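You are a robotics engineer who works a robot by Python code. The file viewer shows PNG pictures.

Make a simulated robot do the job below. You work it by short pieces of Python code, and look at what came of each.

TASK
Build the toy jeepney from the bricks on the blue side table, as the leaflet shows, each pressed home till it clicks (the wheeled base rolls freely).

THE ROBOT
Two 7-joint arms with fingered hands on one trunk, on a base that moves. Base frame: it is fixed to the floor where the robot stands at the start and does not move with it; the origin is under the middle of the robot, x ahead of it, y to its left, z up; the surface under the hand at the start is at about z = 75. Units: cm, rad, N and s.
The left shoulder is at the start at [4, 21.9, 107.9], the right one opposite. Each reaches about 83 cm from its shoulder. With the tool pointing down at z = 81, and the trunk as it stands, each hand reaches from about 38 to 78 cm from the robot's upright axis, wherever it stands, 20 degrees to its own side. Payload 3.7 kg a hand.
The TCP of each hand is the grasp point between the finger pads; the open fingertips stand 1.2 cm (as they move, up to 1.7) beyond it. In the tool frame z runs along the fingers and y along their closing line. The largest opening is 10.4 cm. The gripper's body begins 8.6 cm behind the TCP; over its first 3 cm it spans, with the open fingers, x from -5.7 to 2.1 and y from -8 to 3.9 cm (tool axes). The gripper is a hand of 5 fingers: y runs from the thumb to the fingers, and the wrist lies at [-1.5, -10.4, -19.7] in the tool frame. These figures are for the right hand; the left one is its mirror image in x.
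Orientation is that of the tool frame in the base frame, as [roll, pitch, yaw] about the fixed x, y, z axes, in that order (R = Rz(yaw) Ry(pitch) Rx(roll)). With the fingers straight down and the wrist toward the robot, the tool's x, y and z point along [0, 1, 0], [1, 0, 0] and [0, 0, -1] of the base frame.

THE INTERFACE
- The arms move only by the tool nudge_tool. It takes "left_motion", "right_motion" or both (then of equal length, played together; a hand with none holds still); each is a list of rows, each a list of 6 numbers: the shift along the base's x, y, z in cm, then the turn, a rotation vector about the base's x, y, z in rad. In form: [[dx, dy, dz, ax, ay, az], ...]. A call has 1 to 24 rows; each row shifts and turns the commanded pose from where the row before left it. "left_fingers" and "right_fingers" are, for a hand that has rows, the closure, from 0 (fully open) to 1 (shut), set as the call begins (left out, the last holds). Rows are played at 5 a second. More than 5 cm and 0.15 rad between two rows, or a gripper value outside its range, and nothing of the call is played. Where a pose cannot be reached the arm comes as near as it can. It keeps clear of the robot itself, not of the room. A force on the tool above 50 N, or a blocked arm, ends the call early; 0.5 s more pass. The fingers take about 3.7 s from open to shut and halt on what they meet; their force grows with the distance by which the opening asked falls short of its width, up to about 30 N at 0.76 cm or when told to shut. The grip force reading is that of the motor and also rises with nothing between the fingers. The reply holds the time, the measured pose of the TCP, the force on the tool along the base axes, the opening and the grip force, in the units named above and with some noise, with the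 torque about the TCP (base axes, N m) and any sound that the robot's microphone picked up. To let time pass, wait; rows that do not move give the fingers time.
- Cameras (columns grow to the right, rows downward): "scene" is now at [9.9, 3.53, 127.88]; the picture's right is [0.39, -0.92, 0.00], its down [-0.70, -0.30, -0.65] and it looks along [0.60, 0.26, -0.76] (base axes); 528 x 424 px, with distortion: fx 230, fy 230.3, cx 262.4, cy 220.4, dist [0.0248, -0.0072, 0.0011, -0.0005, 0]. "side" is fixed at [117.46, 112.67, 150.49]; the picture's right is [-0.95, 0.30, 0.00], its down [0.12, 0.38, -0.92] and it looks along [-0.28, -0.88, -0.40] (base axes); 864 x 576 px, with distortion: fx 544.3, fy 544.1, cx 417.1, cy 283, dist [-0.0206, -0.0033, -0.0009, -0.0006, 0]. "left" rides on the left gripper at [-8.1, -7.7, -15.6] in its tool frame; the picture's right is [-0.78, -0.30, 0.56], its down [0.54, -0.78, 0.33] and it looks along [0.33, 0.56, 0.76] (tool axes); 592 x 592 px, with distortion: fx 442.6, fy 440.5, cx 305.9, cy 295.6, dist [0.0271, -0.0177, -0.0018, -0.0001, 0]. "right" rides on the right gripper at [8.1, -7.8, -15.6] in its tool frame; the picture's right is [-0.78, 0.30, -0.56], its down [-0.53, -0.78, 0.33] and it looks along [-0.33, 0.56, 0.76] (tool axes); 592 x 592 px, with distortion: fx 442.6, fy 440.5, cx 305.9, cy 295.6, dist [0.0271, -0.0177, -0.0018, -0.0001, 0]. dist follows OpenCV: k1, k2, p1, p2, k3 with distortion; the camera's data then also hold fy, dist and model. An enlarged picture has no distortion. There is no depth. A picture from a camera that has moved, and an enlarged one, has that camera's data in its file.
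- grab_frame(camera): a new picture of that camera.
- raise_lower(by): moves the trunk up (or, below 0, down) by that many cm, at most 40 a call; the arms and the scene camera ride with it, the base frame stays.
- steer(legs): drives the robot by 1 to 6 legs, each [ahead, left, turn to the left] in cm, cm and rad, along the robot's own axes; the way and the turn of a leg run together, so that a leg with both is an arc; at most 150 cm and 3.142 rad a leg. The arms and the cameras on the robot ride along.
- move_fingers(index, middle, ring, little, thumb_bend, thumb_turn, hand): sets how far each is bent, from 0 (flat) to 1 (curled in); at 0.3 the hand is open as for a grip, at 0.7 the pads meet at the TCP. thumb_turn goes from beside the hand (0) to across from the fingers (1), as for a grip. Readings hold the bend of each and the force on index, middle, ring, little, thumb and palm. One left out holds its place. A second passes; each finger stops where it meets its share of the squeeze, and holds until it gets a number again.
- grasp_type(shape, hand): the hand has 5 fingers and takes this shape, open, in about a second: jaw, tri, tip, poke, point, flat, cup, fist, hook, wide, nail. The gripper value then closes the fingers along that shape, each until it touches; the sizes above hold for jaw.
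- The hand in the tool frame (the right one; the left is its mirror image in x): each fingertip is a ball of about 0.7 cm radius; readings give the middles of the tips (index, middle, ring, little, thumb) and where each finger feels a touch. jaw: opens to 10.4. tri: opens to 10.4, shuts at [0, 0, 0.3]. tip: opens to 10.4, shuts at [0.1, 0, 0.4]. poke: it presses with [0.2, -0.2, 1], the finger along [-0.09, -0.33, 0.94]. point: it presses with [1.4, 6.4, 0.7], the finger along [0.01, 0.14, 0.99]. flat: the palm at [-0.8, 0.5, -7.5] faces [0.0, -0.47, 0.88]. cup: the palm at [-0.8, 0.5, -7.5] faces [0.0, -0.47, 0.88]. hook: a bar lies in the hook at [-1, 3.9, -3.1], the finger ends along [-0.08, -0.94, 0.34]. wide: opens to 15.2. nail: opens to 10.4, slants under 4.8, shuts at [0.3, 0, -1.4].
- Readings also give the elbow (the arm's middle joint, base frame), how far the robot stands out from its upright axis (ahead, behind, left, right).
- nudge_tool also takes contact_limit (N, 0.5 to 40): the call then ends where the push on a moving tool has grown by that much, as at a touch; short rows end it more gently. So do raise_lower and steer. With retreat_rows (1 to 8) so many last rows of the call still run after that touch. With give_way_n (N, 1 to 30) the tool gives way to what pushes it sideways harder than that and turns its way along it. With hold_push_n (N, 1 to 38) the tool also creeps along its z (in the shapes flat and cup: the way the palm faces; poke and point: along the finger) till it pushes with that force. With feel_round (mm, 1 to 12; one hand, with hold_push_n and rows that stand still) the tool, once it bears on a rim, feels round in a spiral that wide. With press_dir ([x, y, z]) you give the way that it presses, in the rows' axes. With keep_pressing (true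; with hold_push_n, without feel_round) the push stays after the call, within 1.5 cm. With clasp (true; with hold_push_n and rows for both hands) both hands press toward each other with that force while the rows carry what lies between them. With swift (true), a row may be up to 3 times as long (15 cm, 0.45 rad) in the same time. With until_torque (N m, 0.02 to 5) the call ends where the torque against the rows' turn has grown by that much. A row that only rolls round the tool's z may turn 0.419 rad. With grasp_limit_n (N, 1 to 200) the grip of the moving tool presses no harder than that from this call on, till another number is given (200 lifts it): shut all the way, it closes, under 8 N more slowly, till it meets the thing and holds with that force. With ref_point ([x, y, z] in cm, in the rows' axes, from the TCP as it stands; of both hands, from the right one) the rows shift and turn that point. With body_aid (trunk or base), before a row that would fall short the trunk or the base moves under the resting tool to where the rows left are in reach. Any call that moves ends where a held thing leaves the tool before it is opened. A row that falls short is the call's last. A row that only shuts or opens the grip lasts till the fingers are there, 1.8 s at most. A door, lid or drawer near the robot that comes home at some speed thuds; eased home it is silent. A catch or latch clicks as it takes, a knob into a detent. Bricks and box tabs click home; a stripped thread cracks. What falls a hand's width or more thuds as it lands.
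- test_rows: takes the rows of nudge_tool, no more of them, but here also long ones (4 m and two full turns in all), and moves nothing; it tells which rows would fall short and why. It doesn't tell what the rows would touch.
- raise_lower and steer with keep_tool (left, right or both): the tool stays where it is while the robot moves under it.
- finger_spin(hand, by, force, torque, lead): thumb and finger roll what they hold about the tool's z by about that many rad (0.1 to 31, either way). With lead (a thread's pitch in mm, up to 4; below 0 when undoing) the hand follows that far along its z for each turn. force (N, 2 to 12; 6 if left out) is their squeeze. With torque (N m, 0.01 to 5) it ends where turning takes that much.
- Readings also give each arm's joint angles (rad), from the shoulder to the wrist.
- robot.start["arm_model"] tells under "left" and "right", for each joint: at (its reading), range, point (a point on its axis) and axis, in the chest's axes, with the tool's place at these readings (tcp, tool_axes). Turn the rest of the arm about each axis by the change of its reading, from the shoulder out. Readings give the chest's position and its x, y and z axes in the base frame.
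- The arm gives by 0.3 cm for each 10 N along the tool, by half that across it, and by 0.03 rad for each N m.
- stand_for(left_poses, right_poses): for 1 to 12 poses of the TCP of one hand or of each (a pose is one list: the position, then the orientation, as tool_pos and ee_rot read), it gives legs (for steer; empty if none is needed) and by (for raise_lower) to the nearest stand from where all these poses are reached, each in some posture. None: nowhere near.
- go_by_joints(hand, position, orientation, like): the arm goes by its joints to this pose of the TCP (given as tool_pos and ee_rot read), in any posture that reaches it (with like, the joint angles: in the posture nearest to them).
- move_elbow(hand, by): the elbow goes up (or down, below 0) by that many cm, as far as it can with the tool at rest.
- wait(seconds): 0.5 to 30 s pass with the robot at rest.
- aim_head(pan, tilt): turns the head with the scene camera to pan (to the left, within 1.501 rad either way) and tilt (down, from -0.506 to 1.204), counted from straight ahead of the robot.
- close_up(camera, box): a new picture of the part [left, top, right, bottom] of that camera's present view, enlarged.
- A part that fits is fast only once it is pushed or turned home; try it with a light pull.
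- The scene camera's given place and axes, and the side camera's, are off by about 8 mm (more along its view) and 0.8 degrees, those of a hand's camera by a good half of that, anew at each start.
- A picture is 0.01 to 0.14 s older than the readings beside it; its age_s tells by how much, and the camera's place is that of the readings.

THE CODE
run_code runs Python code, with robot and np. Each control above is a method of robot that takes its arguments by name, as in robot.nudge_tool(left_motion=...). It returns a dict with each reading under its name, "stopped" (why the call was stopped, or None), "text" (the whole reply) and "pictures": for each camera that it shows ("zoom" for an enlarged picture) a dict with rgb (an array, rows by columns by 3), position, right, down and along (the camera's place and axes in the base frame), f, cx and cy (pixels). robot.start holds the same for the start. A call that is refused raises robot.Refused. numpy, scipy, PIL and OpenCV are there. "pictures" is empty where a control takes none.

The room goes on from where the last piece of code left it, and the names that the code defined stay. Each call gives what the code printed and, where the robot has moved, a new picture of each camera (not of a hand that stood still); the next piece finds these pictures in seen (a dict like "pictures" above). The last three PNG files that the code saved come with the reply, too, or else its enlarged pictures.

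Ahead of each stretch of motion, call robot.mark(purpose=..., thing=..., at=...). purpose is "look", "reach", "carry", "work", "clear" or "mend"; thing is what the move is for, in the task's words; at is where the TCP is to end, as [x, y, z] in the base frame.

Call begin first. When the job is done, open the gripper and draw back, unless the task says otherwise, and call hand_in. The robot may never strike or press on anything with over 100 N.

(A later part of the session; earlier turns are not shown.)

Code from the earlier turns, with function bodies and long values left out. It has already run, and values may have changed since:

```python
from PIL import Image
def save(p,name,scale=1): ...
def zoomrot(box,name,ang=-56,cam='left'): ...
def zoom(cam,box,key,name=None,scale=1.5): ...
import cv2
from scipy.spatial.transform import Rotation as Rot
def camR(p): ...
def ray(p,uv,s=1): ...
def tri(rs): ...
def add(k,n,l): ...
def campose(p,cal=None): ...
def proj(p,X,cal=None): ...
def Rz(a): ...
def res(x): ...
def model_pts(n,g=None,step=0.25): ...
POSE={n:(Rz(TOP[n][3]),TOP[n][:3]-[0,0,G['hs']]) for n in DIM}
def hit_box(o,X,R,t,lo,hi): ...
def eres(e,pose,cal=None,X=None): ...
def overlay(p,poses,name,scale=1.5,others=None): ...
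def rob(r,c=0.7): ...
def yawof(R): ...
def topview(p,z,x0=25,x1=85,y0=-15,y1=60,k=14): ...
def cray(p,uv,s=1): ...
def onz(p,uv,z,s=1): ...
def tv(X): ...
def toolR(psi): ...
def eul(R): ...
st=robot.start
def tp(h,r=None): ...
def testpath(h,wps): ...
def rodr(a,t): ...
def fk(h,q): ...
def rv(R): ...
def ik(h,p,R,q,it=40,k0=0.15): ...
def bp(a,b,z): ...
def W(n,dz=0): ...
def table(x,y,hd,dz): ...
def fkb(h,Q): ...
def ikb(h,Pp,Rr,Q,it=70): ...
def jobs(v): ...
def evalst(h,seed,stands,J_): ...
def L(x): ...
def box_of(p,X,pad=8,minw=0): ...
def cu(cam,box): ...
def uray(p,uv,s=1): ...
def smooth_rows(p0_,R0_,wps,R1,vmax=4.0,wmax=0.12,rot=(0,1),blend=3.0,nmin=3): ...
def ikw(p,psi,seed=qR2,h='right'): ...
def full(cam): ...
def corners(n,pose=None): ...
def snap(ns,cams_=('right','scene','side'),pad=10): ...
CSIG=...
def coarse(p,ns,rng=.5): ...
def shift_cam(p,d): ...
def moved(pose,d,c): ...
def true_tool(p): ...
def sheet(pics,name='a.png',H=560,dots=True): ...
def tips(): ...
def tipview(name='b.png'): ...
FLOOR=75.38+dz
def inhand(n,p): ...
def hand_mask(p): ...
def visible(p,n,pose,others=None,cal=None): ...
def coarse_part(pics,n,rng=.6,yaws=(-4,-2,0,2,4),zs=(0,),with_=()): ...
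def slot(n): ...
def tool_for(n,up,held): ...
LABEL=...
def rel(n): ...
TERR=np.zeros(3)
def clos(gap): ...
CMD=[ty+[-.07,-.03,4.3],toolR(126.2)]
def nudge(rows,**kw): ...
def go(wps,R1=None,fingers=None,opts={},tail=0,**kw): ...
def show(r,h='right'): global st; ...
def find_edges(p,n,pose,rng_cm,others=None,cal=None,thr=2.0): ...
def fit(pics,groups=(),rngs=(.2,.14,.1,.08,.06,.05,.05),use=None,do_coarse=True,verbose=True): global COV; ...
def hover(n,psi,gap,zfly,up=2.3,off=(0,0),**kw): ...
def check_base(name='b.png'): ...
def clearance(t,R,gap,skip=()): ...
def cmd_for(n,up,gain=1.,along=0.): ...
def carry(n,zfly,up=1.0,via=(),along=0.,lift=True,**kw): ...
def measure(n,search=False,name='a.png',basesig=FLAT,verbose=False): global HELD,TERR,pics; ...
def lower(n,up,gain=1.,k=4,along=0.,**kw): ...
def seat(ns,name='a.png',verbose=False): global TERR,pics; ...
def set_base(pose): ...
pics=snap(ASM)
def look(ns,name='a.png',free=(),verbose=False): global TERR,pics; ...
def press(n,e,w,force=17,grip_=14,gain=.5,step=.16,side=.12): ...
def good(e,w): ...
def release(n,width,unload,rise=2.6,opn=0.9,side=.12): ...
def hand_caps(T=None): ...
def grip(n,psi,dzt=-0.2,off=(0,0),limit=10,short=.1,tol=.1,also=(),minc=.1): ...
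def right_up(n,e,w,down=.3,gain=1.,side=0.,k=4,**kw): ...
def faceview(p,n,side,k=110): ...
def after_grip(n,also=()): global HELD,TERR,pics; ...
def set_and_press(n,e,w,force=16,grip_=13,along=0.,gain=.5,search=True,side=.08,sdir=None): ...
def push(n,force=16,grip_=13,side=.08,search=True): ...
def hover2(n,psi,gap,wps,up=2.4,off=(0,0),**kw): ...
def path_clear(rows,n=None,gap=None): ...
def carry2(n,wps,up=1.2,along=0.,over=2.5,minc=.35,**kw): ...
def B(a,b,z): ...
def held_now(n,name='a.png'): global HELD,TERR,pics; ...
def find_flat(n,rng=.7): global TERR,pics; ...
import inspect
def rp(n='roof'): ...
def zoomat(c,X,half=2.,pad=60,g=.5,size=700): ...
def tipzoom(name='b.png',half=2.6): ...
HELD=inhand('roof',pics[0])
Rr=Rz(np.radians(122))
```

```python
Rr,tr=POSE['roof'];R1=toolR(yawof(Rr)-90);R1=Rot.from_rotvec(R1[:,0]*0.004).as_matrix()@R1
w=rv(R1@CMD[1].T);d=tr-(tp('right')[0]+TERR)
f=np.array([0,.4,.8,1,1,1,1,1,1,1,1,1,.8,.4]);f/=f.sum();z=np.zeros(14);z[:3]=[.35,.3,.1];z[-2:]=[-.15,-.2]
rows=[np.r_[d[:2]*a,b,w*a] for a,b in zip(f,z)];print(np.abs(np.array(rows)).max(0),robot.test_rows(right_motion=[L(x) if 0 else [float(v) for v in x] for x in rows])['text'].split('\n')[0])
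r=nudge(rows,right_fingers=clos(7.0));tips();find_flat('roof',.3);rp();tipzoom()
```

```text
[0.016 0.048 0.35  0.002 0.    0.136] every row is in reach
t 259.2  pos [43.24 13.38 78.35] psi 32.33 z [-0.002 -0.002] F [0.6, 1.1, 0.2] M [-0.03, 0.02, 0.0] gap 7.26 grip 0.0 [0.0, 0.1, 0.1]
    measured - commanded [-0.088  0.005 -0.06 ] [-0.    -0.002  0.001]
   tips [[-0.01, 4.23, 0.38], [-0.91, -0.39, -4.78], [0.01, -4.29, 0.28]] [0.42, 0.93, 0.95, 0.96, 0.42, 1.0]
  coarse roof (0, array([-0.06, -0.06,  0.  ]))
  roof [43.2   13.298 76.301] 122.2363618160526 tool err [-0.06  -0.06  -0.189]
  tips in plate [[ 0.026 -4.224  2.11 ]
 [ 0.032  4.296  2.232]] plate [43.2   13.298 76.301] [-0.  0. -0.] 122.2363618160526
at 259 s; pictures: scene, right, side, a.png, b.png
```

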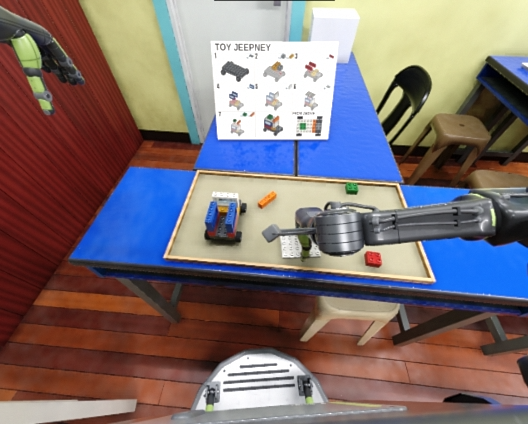

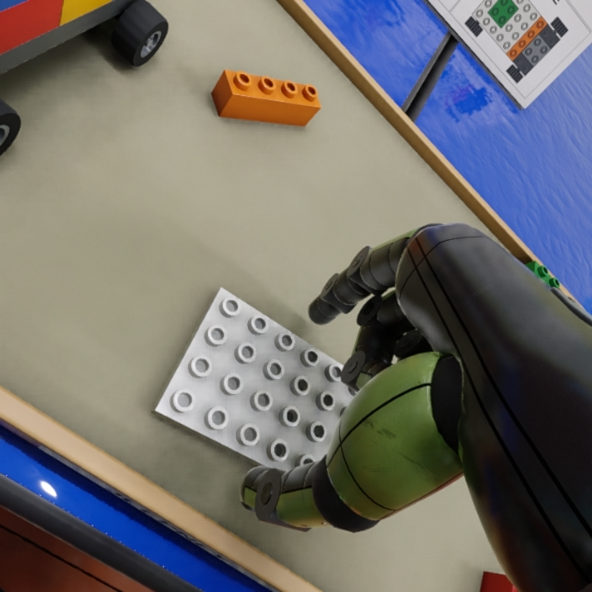

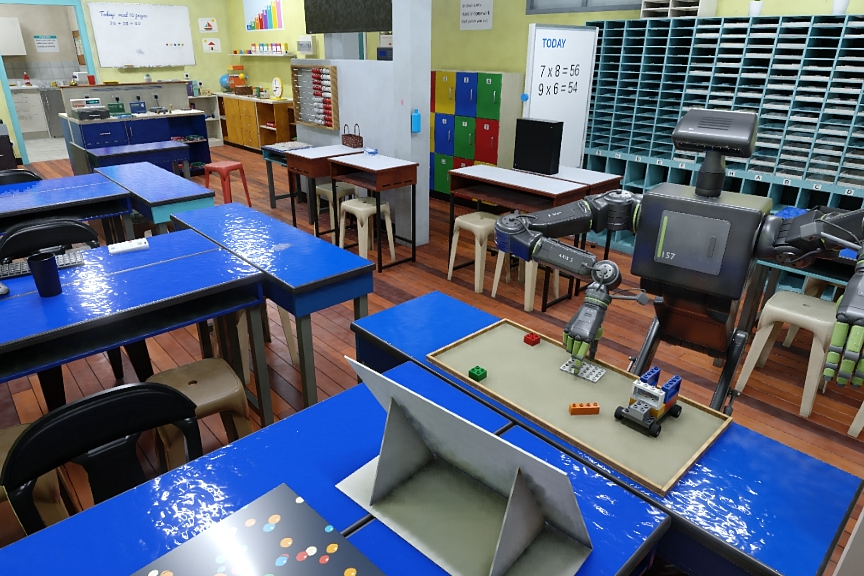

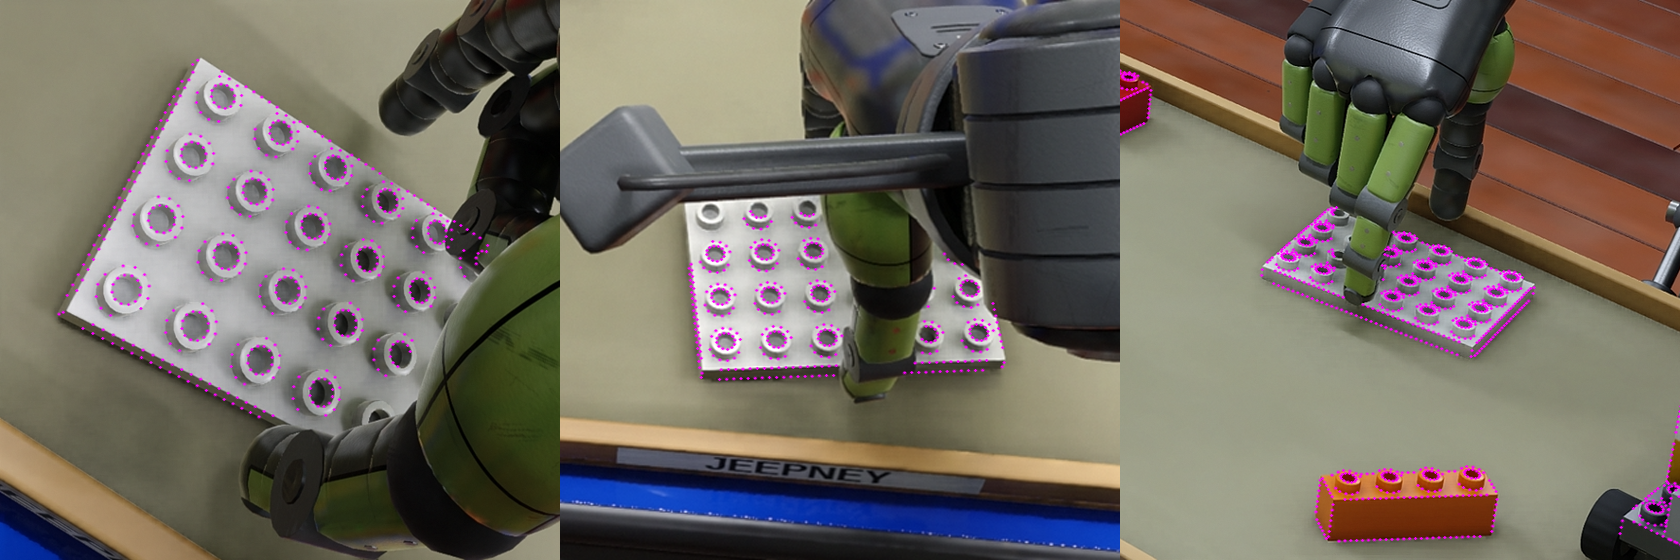

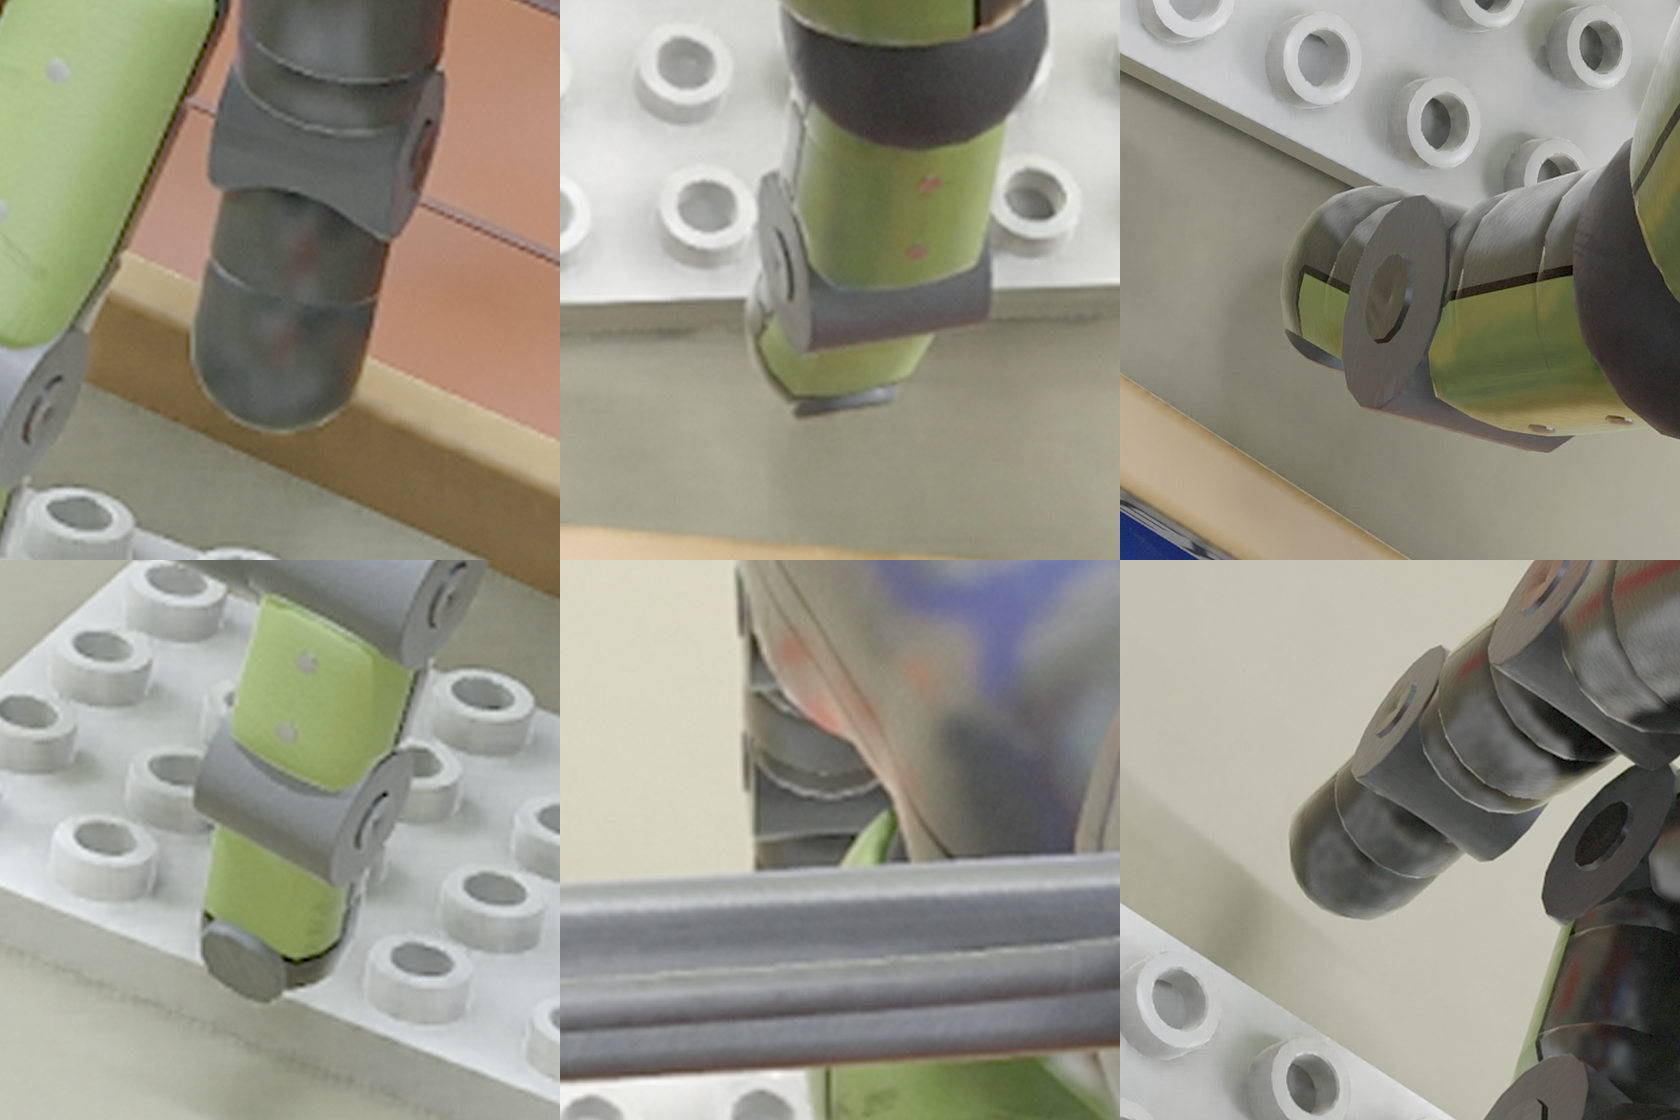

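```python
r=nudge([[0,0,-a,0,0,0] for a in(.25,.4,.4,.3,.15)])
look(['roof']);tips();rp()
for i in range(4):
    ff=st['right_finger forces']
    if ff[0]+ff[4]>1.0: break
    r=nudge([[0,0,-.09,0,0,0]]);look(['roof']);tips();rp()
tipzoom()
```

```text
t 260.3  pos [43.19 13.35 76.87] psi 32.67 z [ 0.003 -0.002] F [-0.4, 0.3, 1.3] M [0.04, -0.06, 0.05] gap 7.23 grip 0.1 [1.5, 0.0, 0.0]
    right_touch : [[0.32, 4.57, 1.2], None, None, None, None]
    measured - commanded [-0.138 -0.025 -0.04 ] [ 0.    -0.006  0.007]
  tool err [-0.17  -0.102  0.096] [-0.001  0.001  0.001] true - commanded [-0.308 -0.127  0.056]
   tips [[-0.01, 4.23, 0.38], [-0.91, -0.39, -4.78], [0.01, -4.29, 0.28]] [0.43, 0.93, 0.95, 0.96, 0.42, 1.0]
  tips in plate [[ 0.075 -4.051  0.932]
 [ 0.03   4.469  1.018]] plate [43.2   13.298 76.301] [-0.  0. -0.] 122.2363618160526
at 260 s; pictures: scene, right, side, a.png, b.png
```

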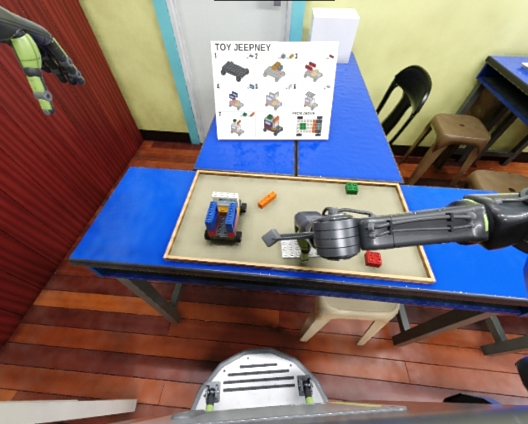

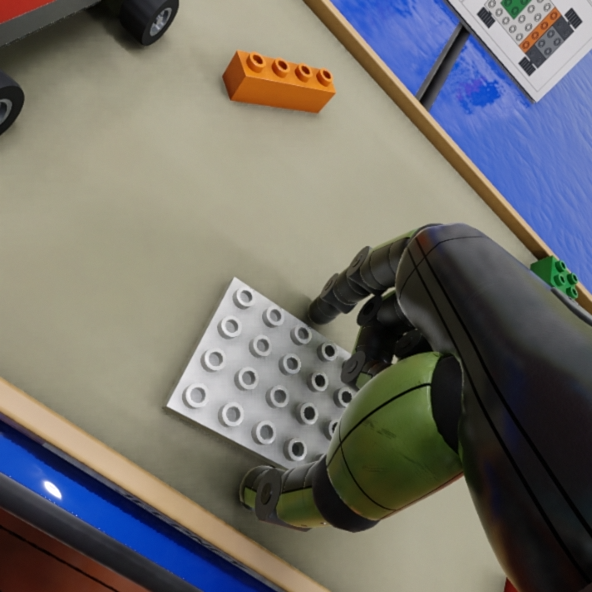

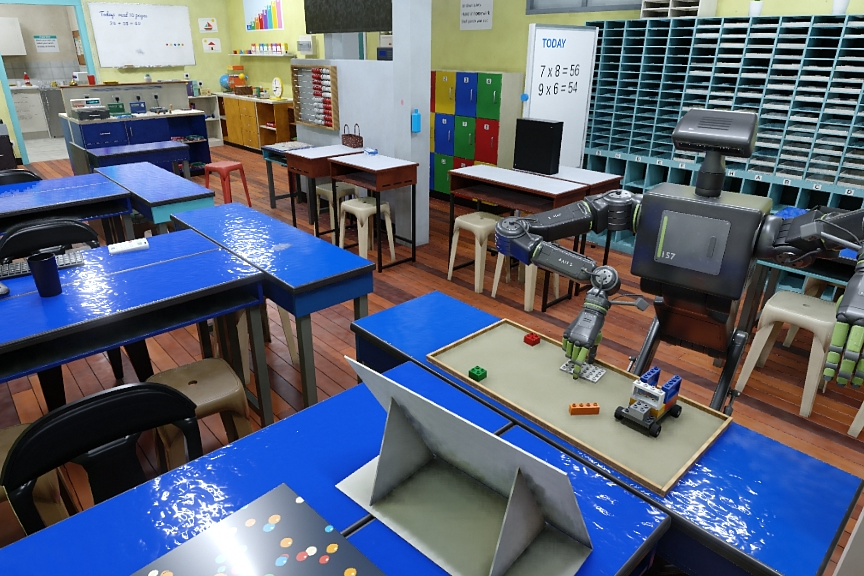

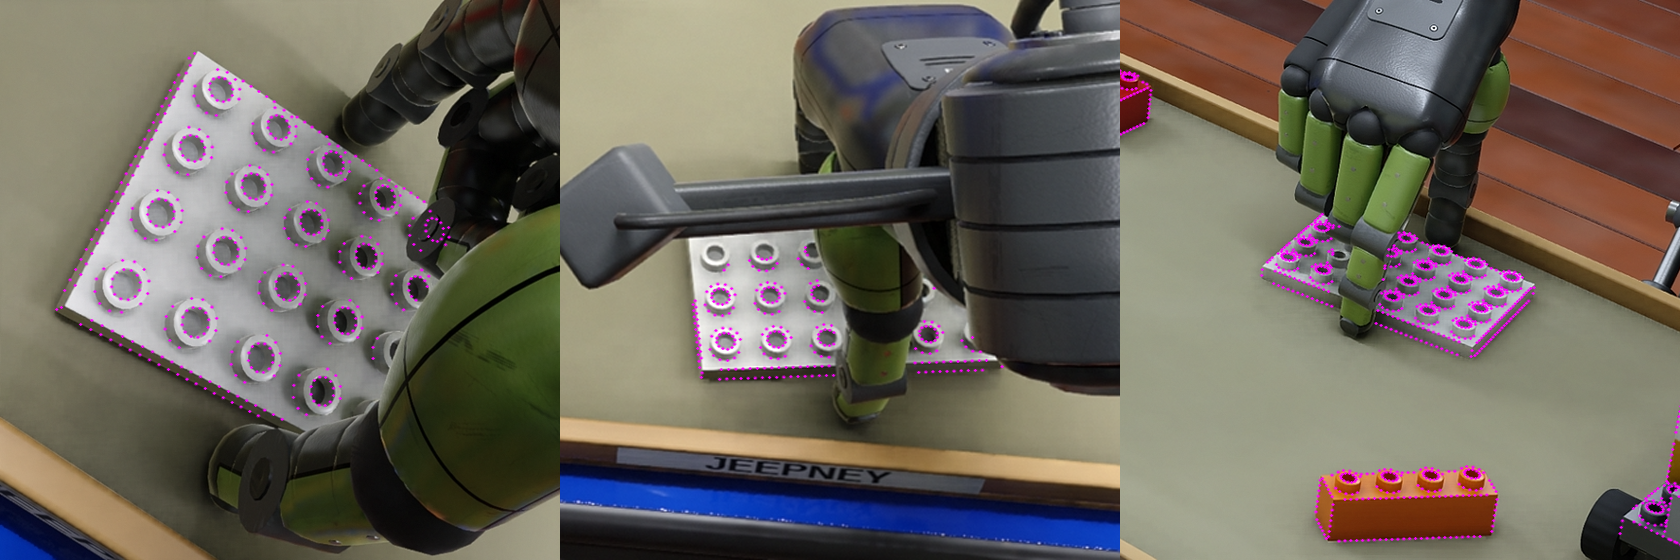

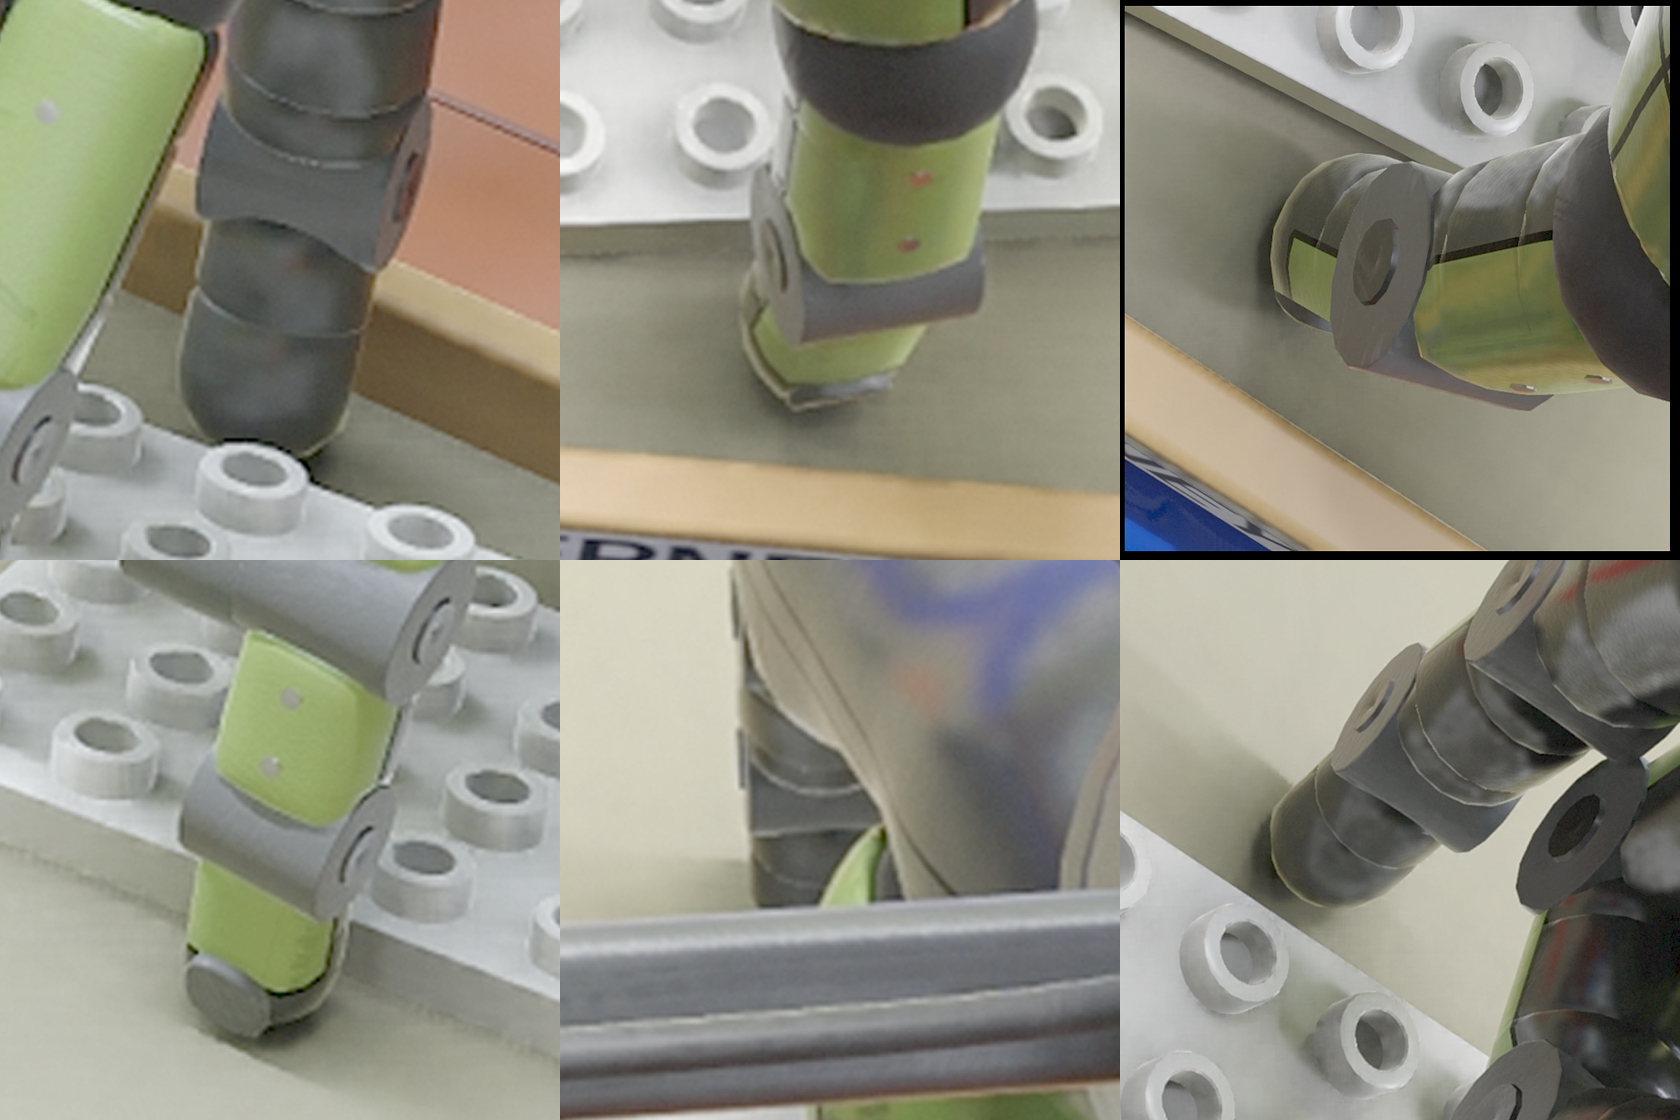

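```python
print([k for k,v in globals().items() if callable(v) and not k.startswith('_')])
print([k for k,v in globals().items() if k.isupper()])
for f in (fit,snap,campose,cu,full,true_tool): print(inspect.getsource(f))
p1=cu('side',[410,320,500,380]);p2=cu('side',[620,450,710,510]);p3=cu('scene',[180,155,268,226]);p4=cu('scene',[335,165,423,236])
Image.fromarray(np.concatenate([np.asarray(p['rgb'],np.uint8) for p in(p1,p2)],1)).save('a.png')
Image.fromarray(cv2.resize(np.concatenate([np.asarray(p['rgb'],np.uint8) for p in(p3,p4)],1),None,fx=1.6,fy=1.6,interpolation=cv2.INTER_CUBIC)).save('b.png')
```

```text
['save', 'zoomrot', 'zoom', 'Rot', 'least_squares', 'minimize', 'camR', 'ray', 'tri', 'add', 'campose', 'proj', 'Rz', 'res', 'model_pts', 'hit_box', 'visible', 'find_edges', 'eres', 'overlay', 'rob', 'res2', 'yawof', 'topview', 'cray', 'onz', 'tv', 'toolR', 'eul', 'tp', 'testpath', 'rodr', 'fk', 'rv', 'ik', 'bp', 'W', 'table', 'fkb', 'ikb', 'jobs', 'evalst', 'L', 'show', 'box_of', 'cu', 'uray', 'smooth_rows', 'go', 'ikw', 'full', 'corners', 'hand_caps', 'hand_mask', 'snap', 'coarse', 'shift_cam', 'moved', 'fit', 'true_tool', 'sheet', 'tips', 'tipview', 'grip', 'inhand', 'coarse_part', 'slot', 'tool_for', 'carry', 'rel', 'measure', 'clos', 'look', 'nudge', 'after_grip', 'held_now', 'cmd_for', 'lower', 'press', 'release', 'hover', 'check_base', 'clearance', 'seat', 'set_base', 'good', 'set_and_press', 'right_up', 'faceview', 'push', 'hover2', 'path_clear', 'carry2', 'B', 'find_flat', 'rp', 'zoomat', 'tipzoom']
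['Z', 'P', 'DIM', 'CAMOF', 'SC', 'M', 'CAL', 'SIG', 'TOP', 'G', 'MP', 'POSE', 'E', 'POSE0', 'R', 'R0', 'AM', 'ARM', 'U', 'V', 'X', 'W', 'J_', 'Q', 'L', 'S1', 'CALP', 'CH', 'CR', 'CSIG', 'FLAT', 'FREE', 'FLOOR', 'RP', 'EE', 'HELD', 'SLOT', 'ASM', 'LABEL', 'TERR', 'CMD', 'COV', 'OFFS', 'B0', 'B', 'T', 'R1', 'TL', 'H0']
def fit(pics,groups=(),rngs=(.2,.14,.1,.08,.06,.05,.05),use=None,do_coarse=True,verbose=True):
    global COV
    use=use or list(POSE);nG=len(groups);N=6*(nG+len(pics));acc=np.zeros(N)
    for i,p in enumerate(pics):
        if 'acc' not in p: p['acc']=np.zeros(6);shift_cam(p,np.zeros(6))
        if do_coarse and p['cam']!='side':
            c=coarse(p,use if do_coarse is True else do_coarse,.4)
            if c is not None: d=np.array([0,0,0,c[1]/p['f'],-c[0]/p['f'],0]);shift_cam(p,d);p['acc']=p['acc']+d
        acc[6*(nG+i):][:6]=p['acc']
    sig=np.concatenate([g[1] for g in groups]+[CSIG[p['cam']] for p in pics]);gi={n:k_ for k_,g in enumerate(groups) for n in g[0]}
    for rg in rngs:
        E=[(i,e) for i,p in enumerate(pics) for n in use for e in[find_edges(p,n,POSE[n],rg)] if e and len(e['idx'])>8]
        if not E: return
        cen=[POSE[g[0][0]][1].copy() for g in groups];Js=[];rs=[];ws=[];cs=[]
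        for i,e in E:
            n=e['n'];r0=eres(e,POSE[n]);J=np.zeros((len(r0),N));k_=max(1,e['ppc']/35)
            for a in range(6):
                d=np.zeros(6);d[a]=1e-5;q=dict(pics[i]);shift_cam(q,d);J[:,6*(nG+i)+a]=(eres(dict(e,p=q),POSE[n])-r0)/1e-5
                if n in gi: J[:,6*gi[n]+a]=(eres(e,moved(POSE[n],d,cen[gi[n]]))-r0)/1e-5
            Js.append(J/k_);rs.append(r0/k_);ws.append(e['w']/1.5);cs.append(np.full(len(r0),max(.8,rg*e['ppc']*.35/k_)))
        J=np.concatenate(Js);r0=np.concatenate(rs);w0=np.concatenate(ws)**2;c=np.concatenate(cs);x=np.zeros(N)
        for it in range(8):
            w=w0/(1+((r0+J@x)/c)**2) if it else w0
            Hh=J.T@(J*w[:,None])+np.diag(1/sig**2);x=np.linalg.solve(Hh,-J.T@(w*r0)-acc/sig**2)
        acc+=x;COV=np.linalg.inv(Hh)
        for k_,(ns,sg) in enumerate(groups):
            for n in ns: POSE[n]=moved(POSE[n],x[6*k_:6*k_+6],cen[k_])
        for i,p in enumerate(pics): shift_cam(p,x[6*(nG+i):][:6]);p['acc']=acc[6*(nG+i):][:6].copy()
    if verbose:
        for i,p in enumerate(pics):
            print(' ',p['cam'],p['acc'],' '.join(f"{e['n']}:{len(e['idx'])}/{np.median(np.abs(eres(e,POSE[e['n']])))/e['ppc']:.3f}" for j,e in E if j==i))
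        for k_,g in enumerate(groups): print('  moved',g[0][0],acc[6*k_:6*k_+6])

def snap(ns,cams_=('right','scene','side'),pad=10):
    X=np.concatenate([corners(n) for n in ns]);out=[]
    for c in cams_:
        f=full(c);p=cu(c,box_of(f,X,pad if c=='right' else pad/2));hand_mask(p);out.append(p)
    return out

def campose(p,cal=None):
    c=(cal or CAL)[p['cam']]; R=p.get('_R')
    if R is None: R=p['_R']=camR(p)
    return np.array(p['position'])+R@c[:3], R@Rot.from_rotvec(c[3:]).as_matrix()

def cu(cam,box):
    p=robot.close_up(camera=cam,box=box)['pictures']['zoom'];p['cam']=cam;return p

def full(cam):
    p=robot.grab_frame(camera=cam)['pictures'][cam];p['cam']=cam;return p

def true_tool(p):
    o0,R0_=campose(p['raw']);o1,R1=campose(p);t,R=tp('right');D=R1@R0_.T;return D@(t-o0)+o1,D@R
at 260 s; pictures: a.png, b.png
```

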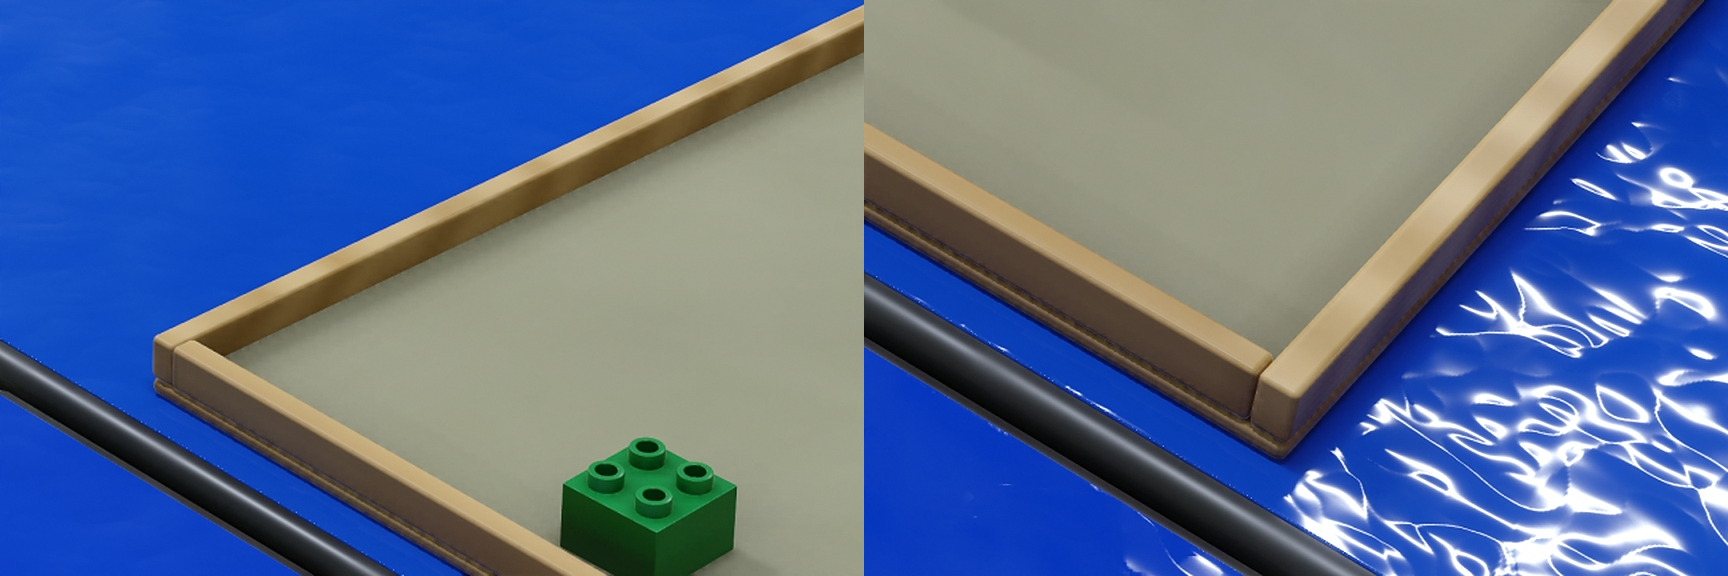

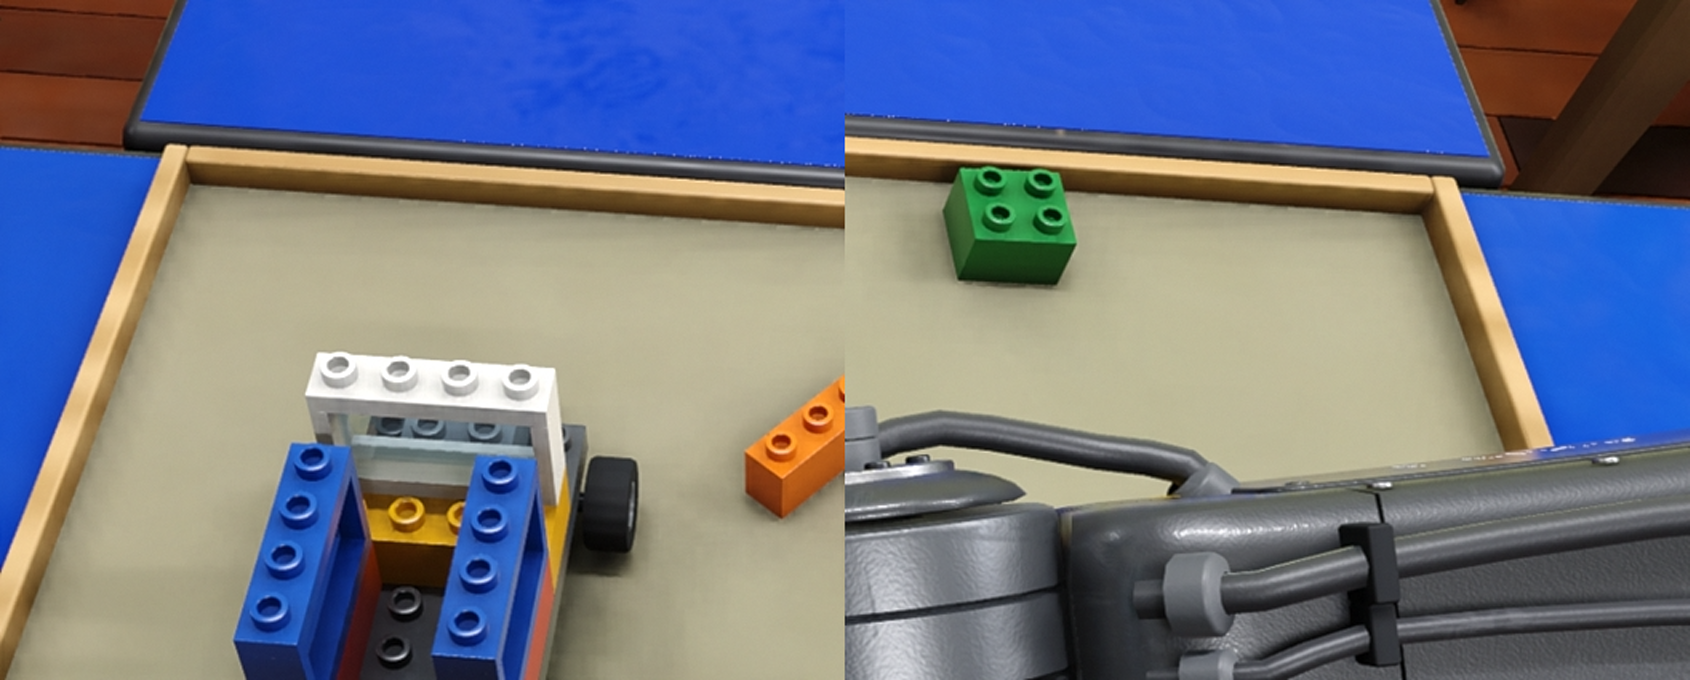

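```python
def ry(p,u,v):
    o,Rc=campose(p);d=Rc@np.array([(u-p['cx'])/p['f'],(v-p['cy'])/p['f'],1]);return o,d/np.linalg.norm(d)
def tri2(*rs):
    A=sum(np.eye(3)-np.outer(d,d) for o,d in rs);X=np.linalg.solve(A,sum((np.eye(3)-np.outer(d,d))@o for o,d in rs));return X,[round(float(np.linalg.norm(np.cross(X-o,d))),2) for o,d in rs]
def atz(r_,z): o,d=r_;return o+d*(z-o[2])/d[2]
FL=tri2(ry(p3,188/1.6,160/1.6),ry(p2,1272-864,354));FR=tri2(ry(p4,585/1.6,190/1.6),ry(p1,193,341));print(FL,FR)
print(atz(ry(p3,190/1.6,184/1.6),FLOOR),atz(ry(p4,577/1.6,215/1.6),FLOOR))
a=atz(ry(p2,1287-864,443),FLOOR);o,d=ry(p2,1290-864,395);k=np.linalg.norm((a-o)[:2])/np.linalg.norm(d[:2]);print(a,o+k*d)
print(CSIG,np.degrees(np.arctan2(*(FL[0]-FR[0])[1::-1])))
```

```text
(array([51.958, 52.937, 76.688]), [0.08, 0.08]) (array([77.947, -3.596, 76.73 ]), [0.01, 0.01])
[51.897 52.973 75.66 ] [78.015 -3.829 75.66 ]
[52.307 54.168 75.66 ] [52.402 54.062 76.801]
{'right': [0.15, 0.15, 0.15, 0.004, 0.004, 0.004], 'left': [0.15, 0.15, 0.15, 0.004, 0.004, 0.004], 'scene': [0.15, 0.15, 0.15, 0.004, 0.004, 0.004], 'side': [0.01, 0.01, 0.01, 0.0001, 0.0001, 0.0001]} 114.68902386642044
at 260 s; pictures: none, as the robot has not moved
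```

```python
Rr,tr=POSE['roof'];R1=toolR(yawof(Rr));R1=Rot.from_rotvec(-R1[:,0]*0.006).as_matrix()@R1
w=rv(R1@CMD[1].T);d=tr+Rr[:,0]*.12-(tp('right')[0]+[-.08,-.07,0])
f=np.array([0,0,0,.4,.8,1,1,1,1,1,1,1,1,1,.8,.4]);f/=f.sum();z=np.zeros(16);z[:4]=[.3,.55,.5,.2];z[-2:]=[-.15,-.25]
rows=[np.r_[d[:2]*a,b,w*a] for a,b in zip(f,z)]
robot.mark(purpose='mend',thing=LABEL['roof'],at=L(tr+[0,0,.35]))
r=nudge(rows,right_fingers=0.0);tips();find_flat('roof',.3);rp()
```

```text
t 263.7  pos [43.19 13.63 77.87] psi 122.23 z [-0.006  0.013] F [-0.7, 0.5, 0.2] M [-0.04, 0.03, 0.0] gap 9.78 grip 0.1 [0.0, 0.0, 0.1]
    measured - commanded [-0.165  0.135 -0.19 ] [ 0.007  0.002 -0.   ]
   tips [[-0.03, 5.83, 0.23], [-0.91, -0.39, -4.78], [0.02, -5.94, 0.26]] [0.31, 0.93, 0.95, 0.96, 0.33, 0.97]
  coarse roof (0, array([0., 0., 0.]))
  roof [43.206 13.297 76.301] 122.2325776677062 tool err [-0.005 -0.05  -0.076]
  tips in plate [[ 6.083 -0.163  1.982]
 [-5.686 -0.114  1.792]] plate [43.206 13.297 76.301] [-0.  0. -0.] 122.2325776677062
at 267 s; pictures: scene, right, side, a.png
```

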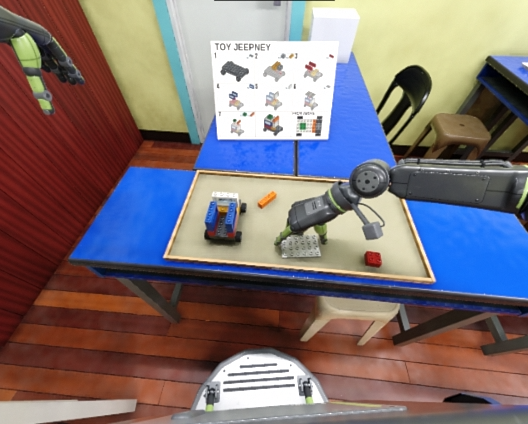

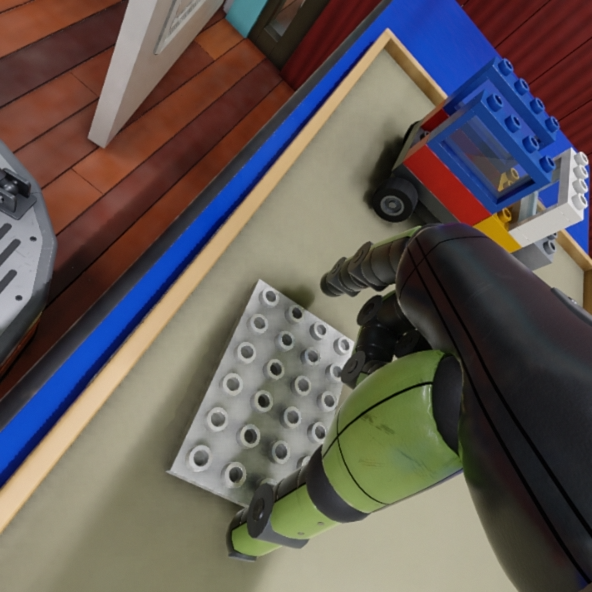

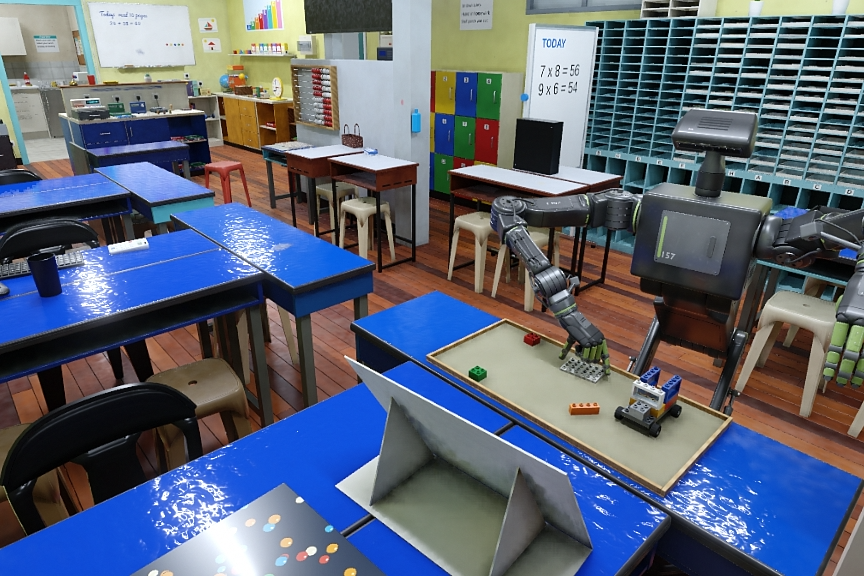

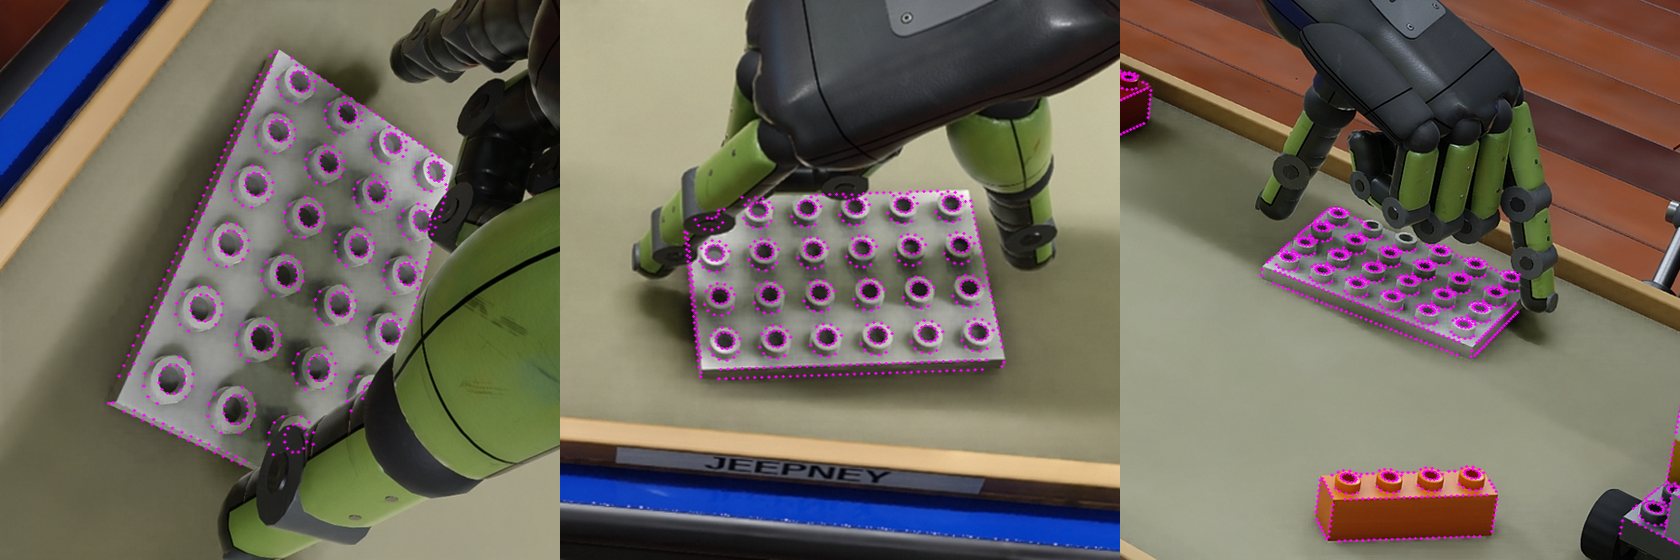

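```python
Rr=POSE['roof'][0];c=Rr@[-.15,.08,0];w=CMD[1][:,0]*.011
r=nudge([np.r_[c[:2]*a,-b,w*a] for a,b in zip((.4,.4,.2,0,0),(.2,.35,.33,.2,.1))])
tips();look(['roof']);rp();tipzoom()
```

```text
t 270.7  pos [43.24 13.45 76.74] psi 122.06 z [ 0.001 -0.006] F [0.0, 0.7, -0.4] M [-0.01, 0.02, 0.01] gap 9.78 grip 0.1 [0.0, 0.1, 0.0]
    measured - commanded [-0.127  0.125 -0.14 ] [-0.002  0.001 -0.003]
   tips [[-0.03, 5.83, 0.23], [-0.91, -0.39, -4.78], [0.02, -5.94, 0.26]] [0.31, 0.93, 0.95, 0.96, 0.33, 0.97]
  tool err [-0.117  0.036 -0.02 ] [-0.001  0.003 -0.001] true - commanded [-0.244  0.161 -0.16 ]
  tips in plate [[ 6.033 -0.077  0.796]
 [-5.737  0.008  0.832]] plate [43.206 13.297 76.301] [-0.  0. -0.] 122.2325776677062
at 283 s; pictures: scene, right, side, a.png, b.png
```

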